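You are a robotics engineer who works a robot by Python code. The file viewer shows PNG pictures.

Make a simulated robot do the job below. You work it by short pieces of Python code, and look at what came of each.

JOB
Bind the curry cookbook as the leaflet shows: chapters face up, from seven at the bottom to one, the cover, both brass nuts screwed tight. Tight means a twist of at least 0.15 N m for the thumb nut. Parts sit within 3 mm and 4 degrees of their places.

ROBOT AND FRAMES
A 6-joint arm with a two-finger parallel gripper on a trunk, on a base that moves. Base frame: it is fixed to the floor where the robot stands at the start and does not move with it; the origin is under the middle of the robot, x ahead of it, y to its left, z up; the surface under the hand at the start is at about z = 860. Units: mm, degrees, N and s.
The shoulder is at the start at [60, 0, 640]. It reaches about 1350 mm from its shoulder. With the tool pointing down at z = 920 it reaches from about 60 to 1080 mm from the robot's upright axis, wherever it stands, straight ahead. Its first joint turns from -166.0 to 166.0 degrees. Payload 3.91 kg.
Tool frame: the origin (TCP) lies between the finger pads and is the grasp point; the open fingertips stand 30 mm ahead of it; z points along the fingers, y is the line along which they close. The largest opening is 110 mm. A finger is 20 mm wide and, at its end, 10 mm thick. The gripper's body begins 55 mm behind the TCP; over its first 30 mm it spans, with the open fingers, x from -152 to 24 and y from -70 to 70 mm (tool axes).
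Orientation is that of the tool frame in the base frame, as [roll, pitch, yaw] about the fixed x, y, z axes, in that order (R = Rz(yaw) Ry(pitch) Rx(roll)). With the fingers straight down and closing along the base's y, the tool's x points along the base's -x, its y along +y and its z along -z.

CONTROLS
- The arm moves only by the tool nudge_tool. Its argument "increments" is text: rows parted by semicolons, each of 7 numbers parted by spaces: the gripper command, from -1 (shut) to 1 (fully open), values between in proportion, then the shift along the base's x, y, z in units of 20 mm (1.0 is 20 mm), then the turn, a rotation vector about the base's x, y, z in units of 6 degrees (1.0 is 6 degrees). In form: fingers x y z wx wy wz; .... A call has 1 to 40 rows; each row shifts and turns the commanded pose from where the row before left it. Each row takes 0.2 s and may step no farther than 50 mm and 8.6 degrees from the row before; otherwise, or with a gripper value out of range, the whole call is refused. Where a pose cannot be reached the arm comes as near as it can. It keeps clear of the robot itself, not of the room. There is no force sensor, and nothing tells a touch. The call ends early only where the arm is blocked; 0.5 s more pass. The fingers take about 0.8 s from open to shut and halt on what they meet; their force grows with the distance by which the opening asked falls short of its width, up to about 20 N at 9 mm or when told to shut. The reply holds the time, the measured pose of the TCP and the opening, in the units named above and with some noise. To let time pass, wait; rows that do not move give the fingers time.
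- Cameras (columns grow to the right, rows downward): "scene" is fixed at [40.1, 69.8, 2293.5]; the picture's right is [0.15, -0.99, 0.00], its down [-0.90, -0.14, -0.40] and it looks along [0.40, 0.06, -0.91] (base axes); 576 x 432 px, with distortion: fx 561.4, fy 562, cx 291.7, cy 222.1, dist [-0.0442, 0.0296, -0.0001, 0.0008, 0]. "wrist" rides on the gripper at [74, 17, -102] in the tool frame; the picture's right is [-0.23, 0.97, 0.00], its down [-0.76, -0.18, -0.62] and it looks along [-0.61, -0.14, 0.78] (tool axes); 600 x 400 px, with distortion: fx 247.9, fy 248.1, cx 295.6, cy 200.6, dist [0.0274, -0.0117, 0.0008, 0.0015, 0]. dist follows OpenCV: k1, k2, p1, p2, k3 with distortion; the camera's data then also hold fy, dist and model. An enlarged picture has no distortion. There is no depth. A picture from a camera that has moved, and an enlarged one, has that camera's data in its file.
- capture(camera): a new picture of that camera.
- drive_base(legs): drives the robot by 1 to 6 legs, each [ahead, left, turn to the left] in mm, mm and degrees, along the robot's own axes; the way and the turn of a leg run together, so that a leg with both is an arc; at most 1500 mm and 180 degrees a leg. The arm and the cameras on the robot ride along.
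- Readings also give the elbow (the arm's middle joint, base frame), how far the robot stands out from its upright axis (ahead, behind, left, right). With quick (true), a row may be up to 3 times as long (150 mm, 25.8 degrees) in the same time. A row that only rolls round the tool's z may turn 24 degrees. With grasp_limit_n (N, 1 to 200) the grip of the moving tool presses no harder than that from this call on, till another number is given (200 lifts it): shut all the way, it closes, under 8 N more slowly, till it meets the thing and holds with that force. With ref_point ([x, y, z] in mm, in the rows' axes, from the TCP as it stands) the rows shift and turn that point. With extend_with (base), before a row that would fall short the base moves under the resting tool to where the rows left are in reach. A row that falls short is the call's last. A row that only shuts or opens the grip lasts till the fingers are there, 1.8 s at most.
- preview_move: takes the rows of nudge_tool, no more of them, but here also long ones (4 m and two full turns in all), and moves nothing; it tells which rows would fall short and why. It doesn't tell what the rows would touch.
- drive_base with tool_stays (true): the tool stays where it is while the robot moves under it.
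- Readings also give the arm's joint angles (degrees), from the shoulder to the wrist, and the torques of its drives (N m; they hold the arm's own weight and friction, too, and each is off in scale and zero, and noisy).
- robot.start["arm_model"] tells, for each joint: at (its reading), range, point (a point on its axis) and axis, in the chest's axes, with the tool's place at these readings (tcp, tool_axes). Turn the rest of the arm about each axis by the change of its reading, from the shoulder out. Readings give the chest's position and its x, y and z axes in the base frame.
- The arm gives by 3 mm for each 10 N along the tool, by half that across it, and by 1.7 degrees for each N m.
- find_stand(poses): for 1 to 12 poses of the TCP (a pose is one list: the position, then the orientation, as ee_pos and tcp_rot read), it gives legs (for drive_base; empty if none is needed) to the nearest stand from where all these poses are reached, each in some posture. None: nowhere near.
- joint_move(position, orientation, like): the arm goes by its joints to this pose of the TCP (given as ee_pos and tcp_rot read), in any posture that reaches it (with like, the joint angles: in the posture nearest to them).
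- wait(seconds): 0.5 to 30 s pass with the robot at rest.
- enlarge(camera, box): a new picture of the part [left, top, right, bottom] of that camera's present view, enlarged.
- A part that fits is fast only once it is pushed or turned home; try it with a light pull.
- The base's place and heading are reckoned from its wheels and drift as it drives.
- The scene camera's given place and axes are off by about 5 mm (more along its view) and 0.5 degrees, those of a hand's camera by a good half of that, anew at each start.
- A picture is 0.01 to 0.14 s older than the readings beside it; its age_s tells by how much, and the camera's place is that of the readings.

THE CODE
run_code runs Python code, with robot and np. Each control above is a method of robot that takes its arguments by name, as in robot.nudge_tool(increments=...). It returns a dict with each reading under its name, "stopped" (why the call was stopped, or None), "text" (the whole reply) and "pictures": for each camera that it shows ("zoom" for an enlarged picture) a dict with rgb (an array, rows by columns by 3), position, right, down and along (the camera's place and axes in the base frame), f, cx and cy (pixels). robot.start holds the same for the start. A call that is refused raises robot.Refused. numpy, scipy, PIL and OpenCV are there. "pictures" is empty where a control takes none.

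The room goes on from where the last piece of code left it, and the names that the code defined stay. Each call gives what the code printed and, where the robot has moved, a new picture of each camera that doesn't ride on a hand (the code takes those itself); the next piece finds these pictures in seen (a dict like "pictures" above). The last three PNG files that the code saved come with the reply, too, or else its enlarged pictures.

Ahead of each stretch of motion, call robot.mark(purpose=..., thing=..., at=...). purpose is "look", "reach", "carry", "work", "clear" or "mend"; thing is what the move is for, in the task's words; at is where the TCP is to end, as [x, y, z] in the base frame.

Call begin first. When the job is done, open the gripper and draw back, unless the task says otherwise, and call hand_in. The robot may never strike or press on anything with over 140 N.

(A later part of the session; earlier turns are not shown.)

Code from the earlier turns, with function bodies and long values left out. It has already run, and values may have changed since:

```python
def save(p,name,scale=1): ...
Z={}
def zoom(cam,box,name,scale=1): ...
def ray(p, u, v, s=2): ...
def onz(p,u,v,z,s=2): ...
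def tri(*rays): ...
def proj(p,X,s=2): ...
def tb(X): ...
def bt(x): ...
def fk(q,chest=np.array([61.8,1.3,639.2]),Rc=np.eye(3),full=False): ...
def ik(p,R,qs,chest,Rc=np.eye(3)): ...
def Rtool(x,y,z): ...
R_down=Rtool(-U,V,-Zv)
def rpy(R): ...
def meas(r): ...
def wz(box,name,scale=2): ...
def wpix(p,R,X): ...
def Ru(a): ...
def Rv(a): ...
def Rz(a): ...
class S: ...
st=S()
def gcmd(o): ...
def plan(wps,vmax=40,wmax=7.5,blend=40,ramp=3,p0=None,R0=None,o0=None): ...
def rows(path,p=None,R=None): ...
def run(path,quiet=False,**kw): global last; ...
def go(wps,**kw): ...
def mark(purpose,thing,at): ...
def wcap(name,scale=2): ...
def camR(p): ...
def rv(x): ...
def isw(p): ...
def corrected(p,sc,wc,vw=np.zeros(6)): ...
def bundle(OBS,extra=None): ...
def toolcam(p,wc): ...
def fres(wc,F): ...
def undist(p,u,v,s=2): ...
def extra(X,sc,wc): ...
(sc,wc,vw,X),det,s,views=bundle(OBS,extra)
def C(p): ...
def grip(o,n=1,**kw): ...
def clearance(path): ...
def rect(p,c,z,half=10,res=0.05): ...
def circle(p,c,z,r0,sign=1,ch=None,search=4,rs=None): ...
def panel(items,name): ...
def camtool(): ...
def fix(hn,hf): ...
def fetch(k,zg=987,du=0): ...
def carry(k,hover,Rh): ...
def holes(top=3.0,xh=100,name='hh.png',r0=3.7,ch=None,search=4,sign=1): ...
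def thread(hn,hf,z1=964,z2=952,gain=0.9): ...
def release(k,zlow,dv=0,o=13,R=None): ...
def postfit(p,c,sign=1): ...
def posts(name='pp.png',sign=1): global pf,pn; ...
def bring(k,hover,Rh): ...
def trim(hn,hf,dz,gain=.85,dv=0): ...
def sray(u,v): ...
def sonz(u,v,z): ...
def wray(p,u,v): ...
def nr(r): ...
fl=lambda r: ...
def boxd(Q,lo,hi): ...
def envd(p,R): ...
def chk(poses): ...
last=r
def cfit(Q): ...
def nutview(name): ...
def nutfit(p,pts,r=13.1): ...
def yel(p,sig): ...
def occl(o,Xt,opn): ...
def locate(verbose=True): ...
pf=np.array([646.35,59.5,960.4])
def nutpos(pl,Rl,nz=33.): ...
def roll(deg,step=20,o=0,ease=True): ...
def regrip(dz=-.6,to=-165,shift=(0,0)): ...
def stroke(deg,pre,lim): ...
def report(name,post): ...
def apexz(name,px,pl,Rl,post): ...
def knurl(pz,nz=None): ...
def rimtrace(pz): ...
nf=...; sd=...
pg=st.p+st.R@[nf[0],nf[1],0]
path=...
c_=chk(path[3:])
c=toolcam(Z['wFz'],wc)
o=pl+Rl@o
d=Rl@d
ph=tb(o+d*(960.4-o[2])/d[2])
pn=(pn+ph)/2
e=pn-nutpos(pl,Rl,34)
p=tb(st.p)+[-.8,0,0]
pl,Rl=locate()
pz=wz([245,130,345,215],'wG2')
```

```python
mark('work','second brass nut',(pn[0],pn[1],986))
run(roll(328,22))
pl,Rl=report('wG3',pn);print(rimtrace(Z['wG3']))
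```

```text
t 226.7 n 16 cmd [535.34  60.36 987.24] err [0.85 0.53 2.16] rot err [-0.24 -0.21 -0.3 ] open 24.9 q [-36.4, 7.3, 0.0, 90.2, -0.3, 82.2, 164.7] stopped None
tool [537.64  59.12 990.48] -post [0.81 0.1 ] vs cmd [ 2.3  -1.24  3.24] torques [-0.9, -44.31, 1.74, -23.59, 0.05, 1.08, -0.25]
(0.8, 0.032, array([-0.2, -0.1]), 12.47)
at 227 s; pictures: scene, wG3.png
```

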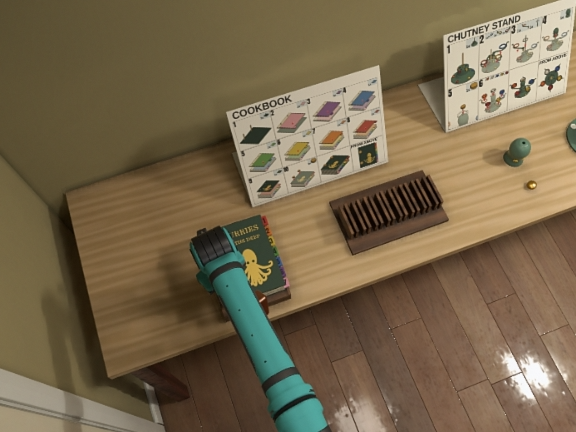

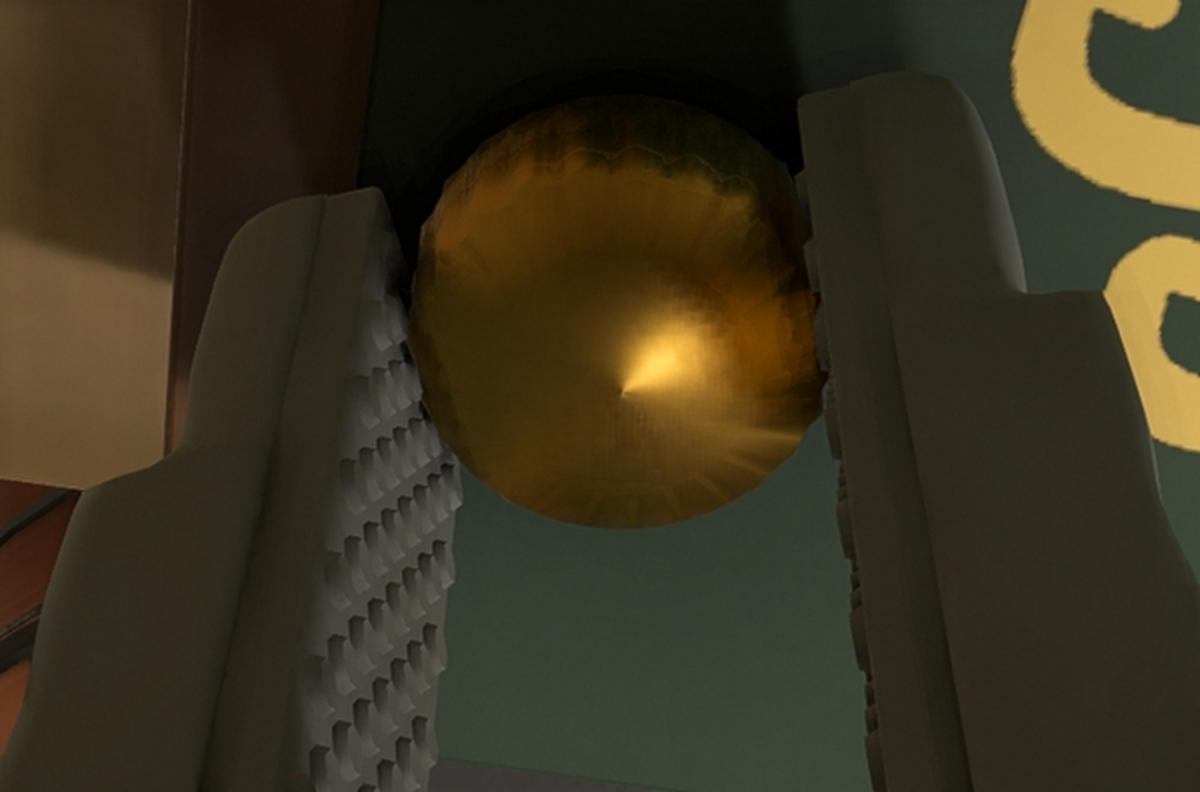

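```python
for i,dz in enumerate((-.3,-.7,-.8,-.7)):
    stroke(330,regrip(dz),200)
    pl,Rl=report('wH%d'%i,pn);print(rimtrace(Z['wH%d'%i]))
    if last['joint torques'][6]>-0.08: break
```

```text
t 234.9 n 35 cmd [535.34  60.36 986.94] err [ 0.87 -0.06 -1.34] rot err [ 0.07  0.35 -0.  ] open 25.1 q [-36.3, 7.4, 0.0, 90.3, 0.0, 82.4, 164.6] stopped None
tool [537.83  59.   988.07] -post [ 1.01 -0.02] vs cmd [ 2.49 -1.36  1.13] torques [1.06, -50.97, 2.1, -30.94, -0.25, 0.34, -0.24]
(14.1, 0.038, array([-1. , -0.3]), 12.66)
t 243.3 n 35 cmd [535.34  60.36 986.24] err [ 0.59 -0.13 -0.44] rot err [-0.09 -0.04 -0.  ] open 25.0 q [-36.4, 7.3, 0.0, 90.4, -0.2, 82.1, 165.1] stopped None
tool [537.26  58.87 988.33] -post [ 0.43 -0.16] vs cmd [ 1.92 -1.49  2.09] torques [1.19, -42.46, 1.86, -24.97, -0.46, 0.36, -0.23]
(14.3, 0.025, array([ 0. , -0.2]), 12.48)
t 252.1 n 35 cmd [535.34  60.36 985.44] err [-0.31 -0.31 -1.14] rot err [-0.18 -0.08  0.4 ] open 24.7 q [-36.4, 7.2, 0.0, 90.6, -0.2, 81.8, 164.8] stopped None
tool [537.03  58.8  986.5 ] -post [ 0.2  -0.23] vs cmd [ 1.68 -1.56  1.05] torques [-1.84, -50.94, 1.77, -29.84, 0.43, 0.34, -0.19]
(14.7, 0.029, array([-0.3, -0.3]), 12.56)
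t 260.8 n 35 cmd [535.34  60.36 984.74] err [ 0.47 -0.75  1.66] rot err [0.  0.  0.4] open 25.2 q [-36.3, 7.4, 0.0, 90.3, 0.0, 82.1, 164.8] stopped None
tool [537.93  59.1  988.95] -post [1.1  0.07] vs cmd [ 2.58 -1.26  4.2 ] torques [1.86, -43.27, 1.44, -24.68, -0.67, 0.65, -0.16]
(3.7, 0.021, array([0.5, 0.1]), 12.26)
at 261 s; pictures: scene, wH1.png, wH2.png, wH3.png
```

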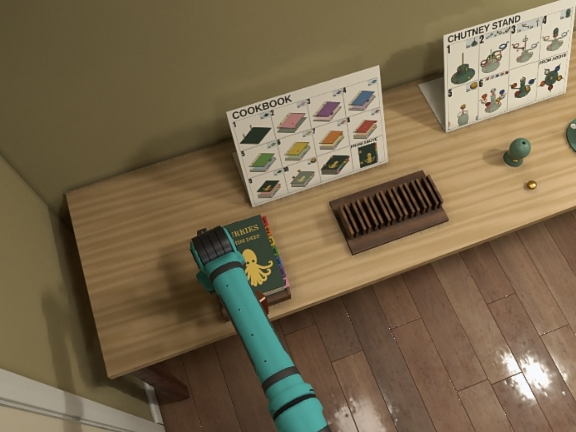

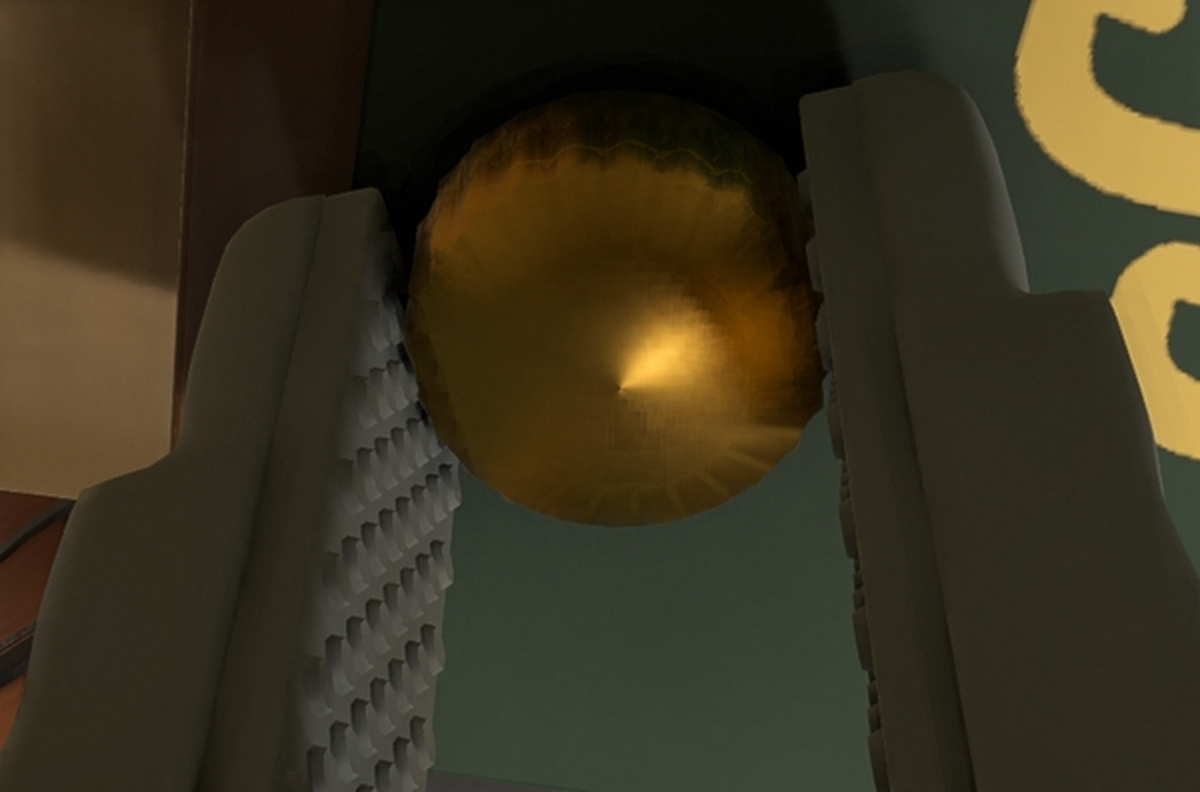

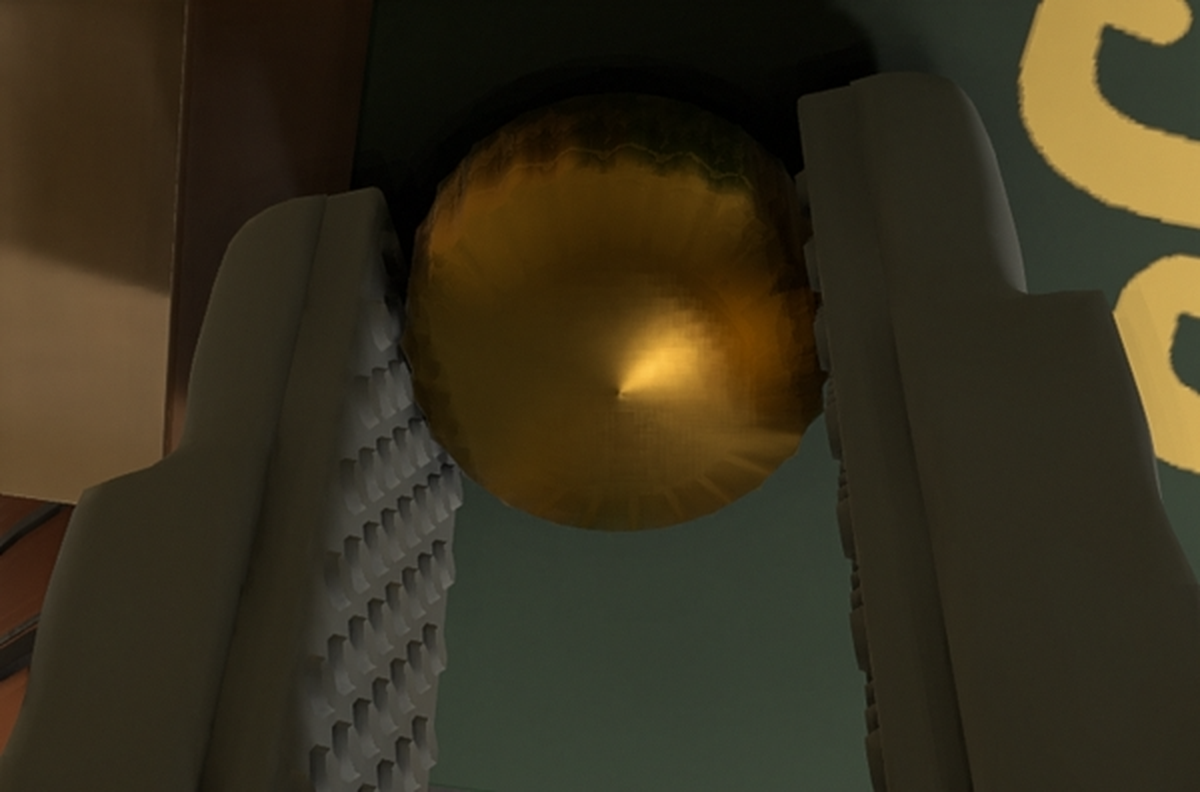

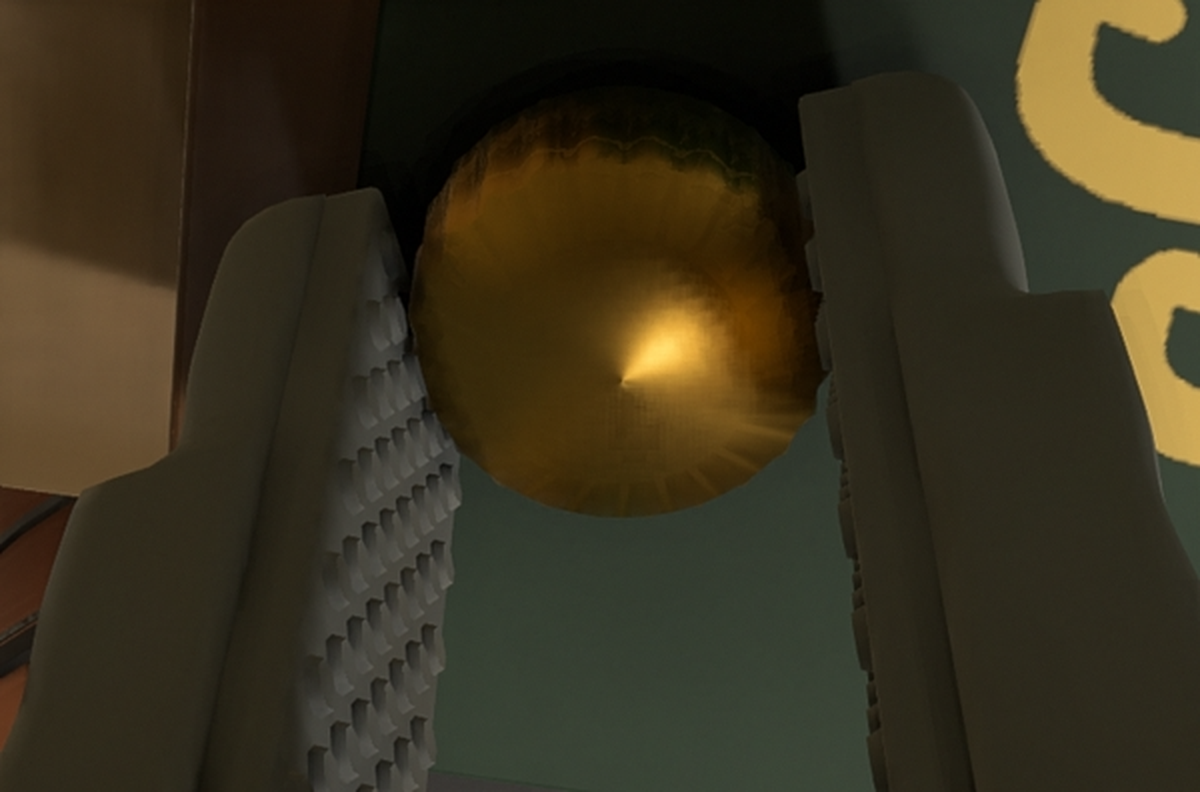

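```python
pre=regrip(-.8,to=last['joint angles'][6]-105,shift=(.3,0));pre.append(pre[-1])
p_,R_,_=pre[-1]
run(pre+[(p_,R_@Rz(a),0) for a in (10,30,46,52.5)],grasp_limit_n=200)
pl,Rl=report('wI0',pn);print(rimtrace(Z['wI0']))
print([robot.wait(seconds=.5)['joint torques'][6] for i in range(2)])
```

```text
t 264.8 n 14 cmd [535.64  60.36 983.94] err [-0.24 -0.06  1.26] rot err [-0.03 -0.1   0.4 ] open 25.0 q [-36.4, 7.3, 0.0, 90.6, -0.1, 81.8, 112.2] stopped None
tool [537.6   59.75 987.08] -post [0.77 0.73] vs cmd [ 1.95 -0.61  3.14] torques [0.56, -43.64, 1.7, -25.19, -0.58, 0.46, -0.03]
(11.8, 0.019, array([-0.6, -0.2]), 12.51)
[-0.09, -0.12]
at 266 s; pictures: scene, wI0.png
```

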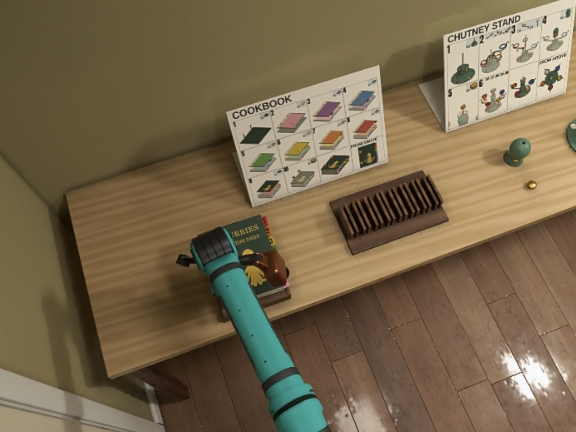

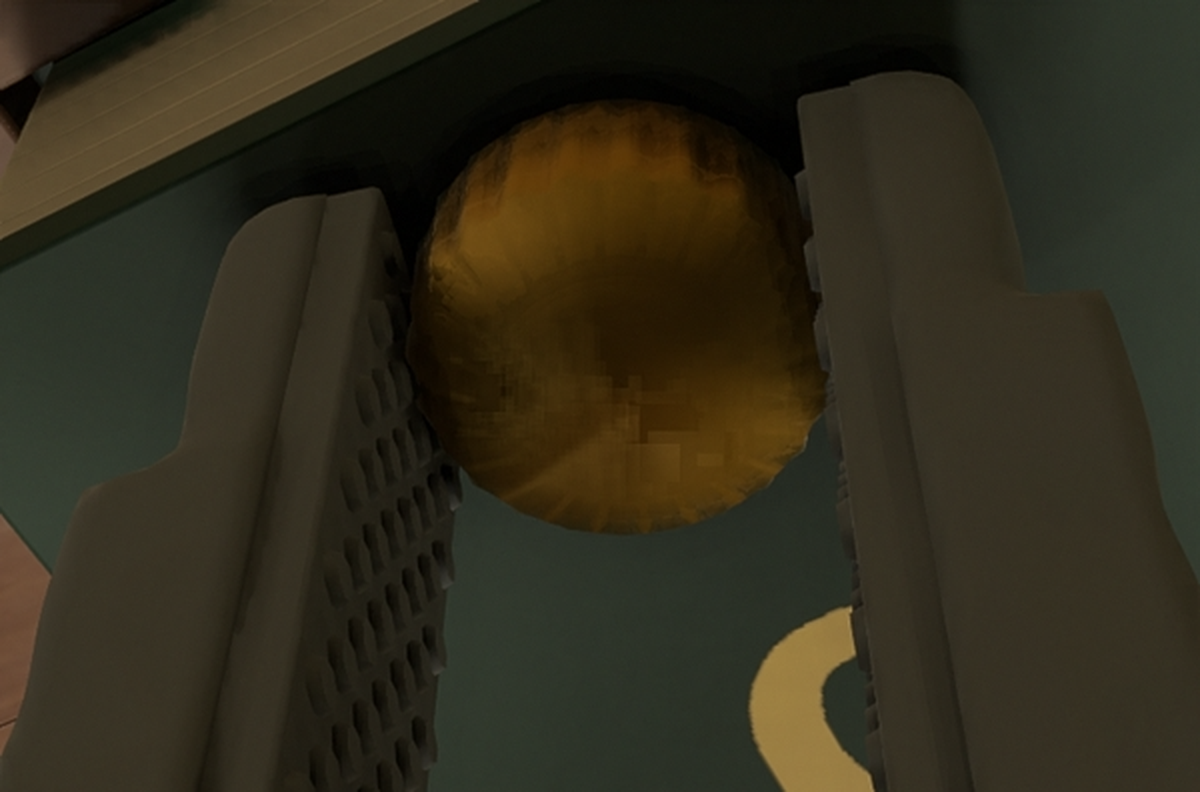

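```python
p=tb(st.p)
end=(430,210,1130)
mark('clear','second brass nut',end)
path=[(st.p,st.R,54)]+plan([(p+[0,0,12],st.R,54,12),(p+[-8,10,85],st.R,80,None,40),(end,st.R,110)],o0=54)
print(chk(path[3:]),robot.preview_move(increments='; '.join(rows(path)))['text'])
run(path)
zoom('scene',[185,210,305,325],'fin',2)
p=robot.enlarge(camera='scene',box=[180,232,276,304])['pictures']['zoom'];Z['pp']=p
panel([(p,pn,970,[(pn[0],pn[1],1,(255,0,0))]),(p,pf,970,[(pf[0],pf[1],1,(255,0,0))])],'pp.png')
print(circle(p,pn,965.2,13,sign=-1,ch=(1,0,-1),search=2),pn,circle(p,pf,965.2,13,sign=-1,ch=(1,0,-1),search=2),pf)
wcap('wEnd')
```

```text
{'book': np.float64(31.3), 'table': np.float64(130.8), 'leaf': np.float64(270.1), 'wall': np.float64(189.2)} every row is in reach
t 269.7 n 12 cmd [ 430.  210. 1130.] err [0.3  0.78 0.7 ] rot err [-0.04  0.22  0.1 ] open 108.8 q [-51.8, 2.2, 0.0, 81.4, -0.1, 96.4, 128.0] stopped None
(array([536.93,  59.18,  12.8 ]), np.float64(5.251630078654993)) [536.83  59.02 960.4 ] (array([646.65,  59.47,  12.83]), np.float64(5.0771850679774575)) [646.35  59.5  960.4 ]
at 270 s; pictures: scene, fin.png, pp.png, wEnd.png
```

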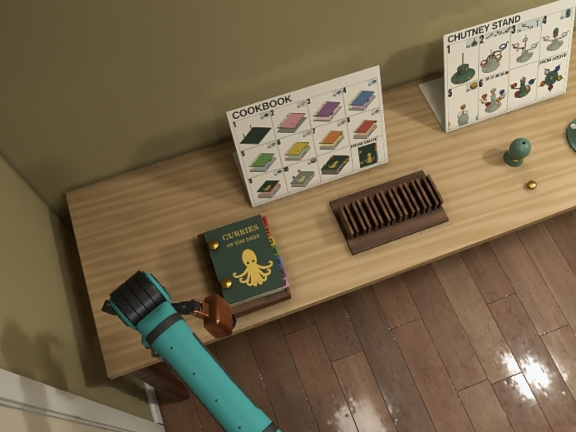

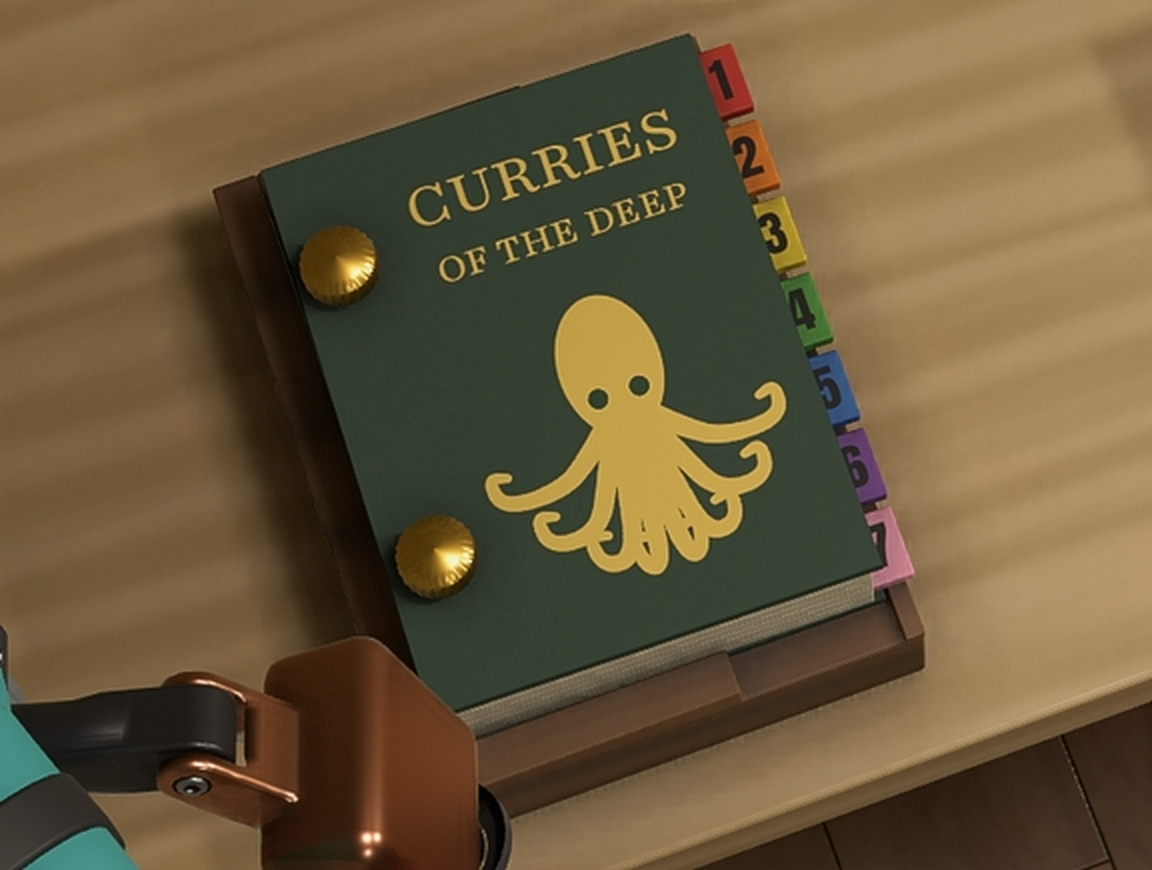

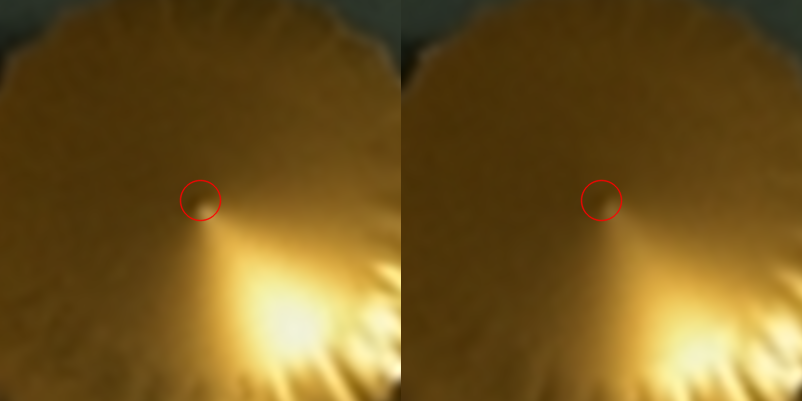

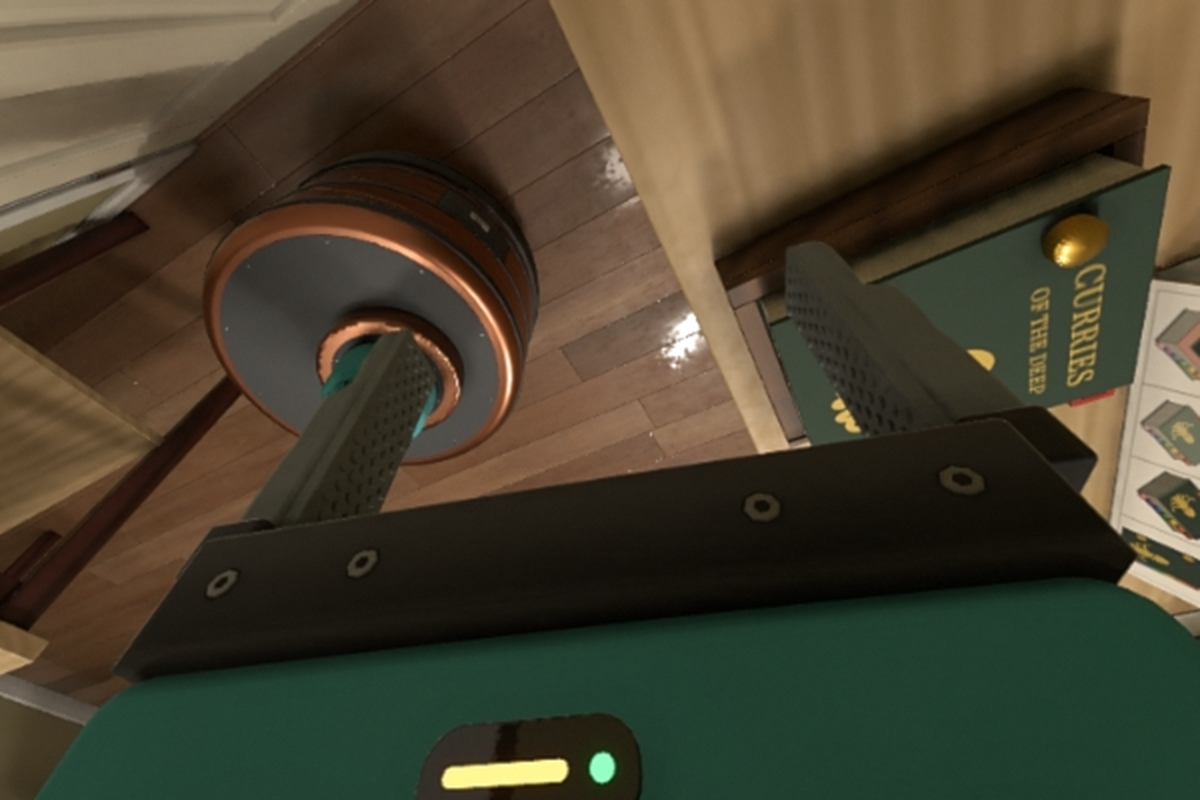

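Request:
hand_in()

```text
Handed in.
```

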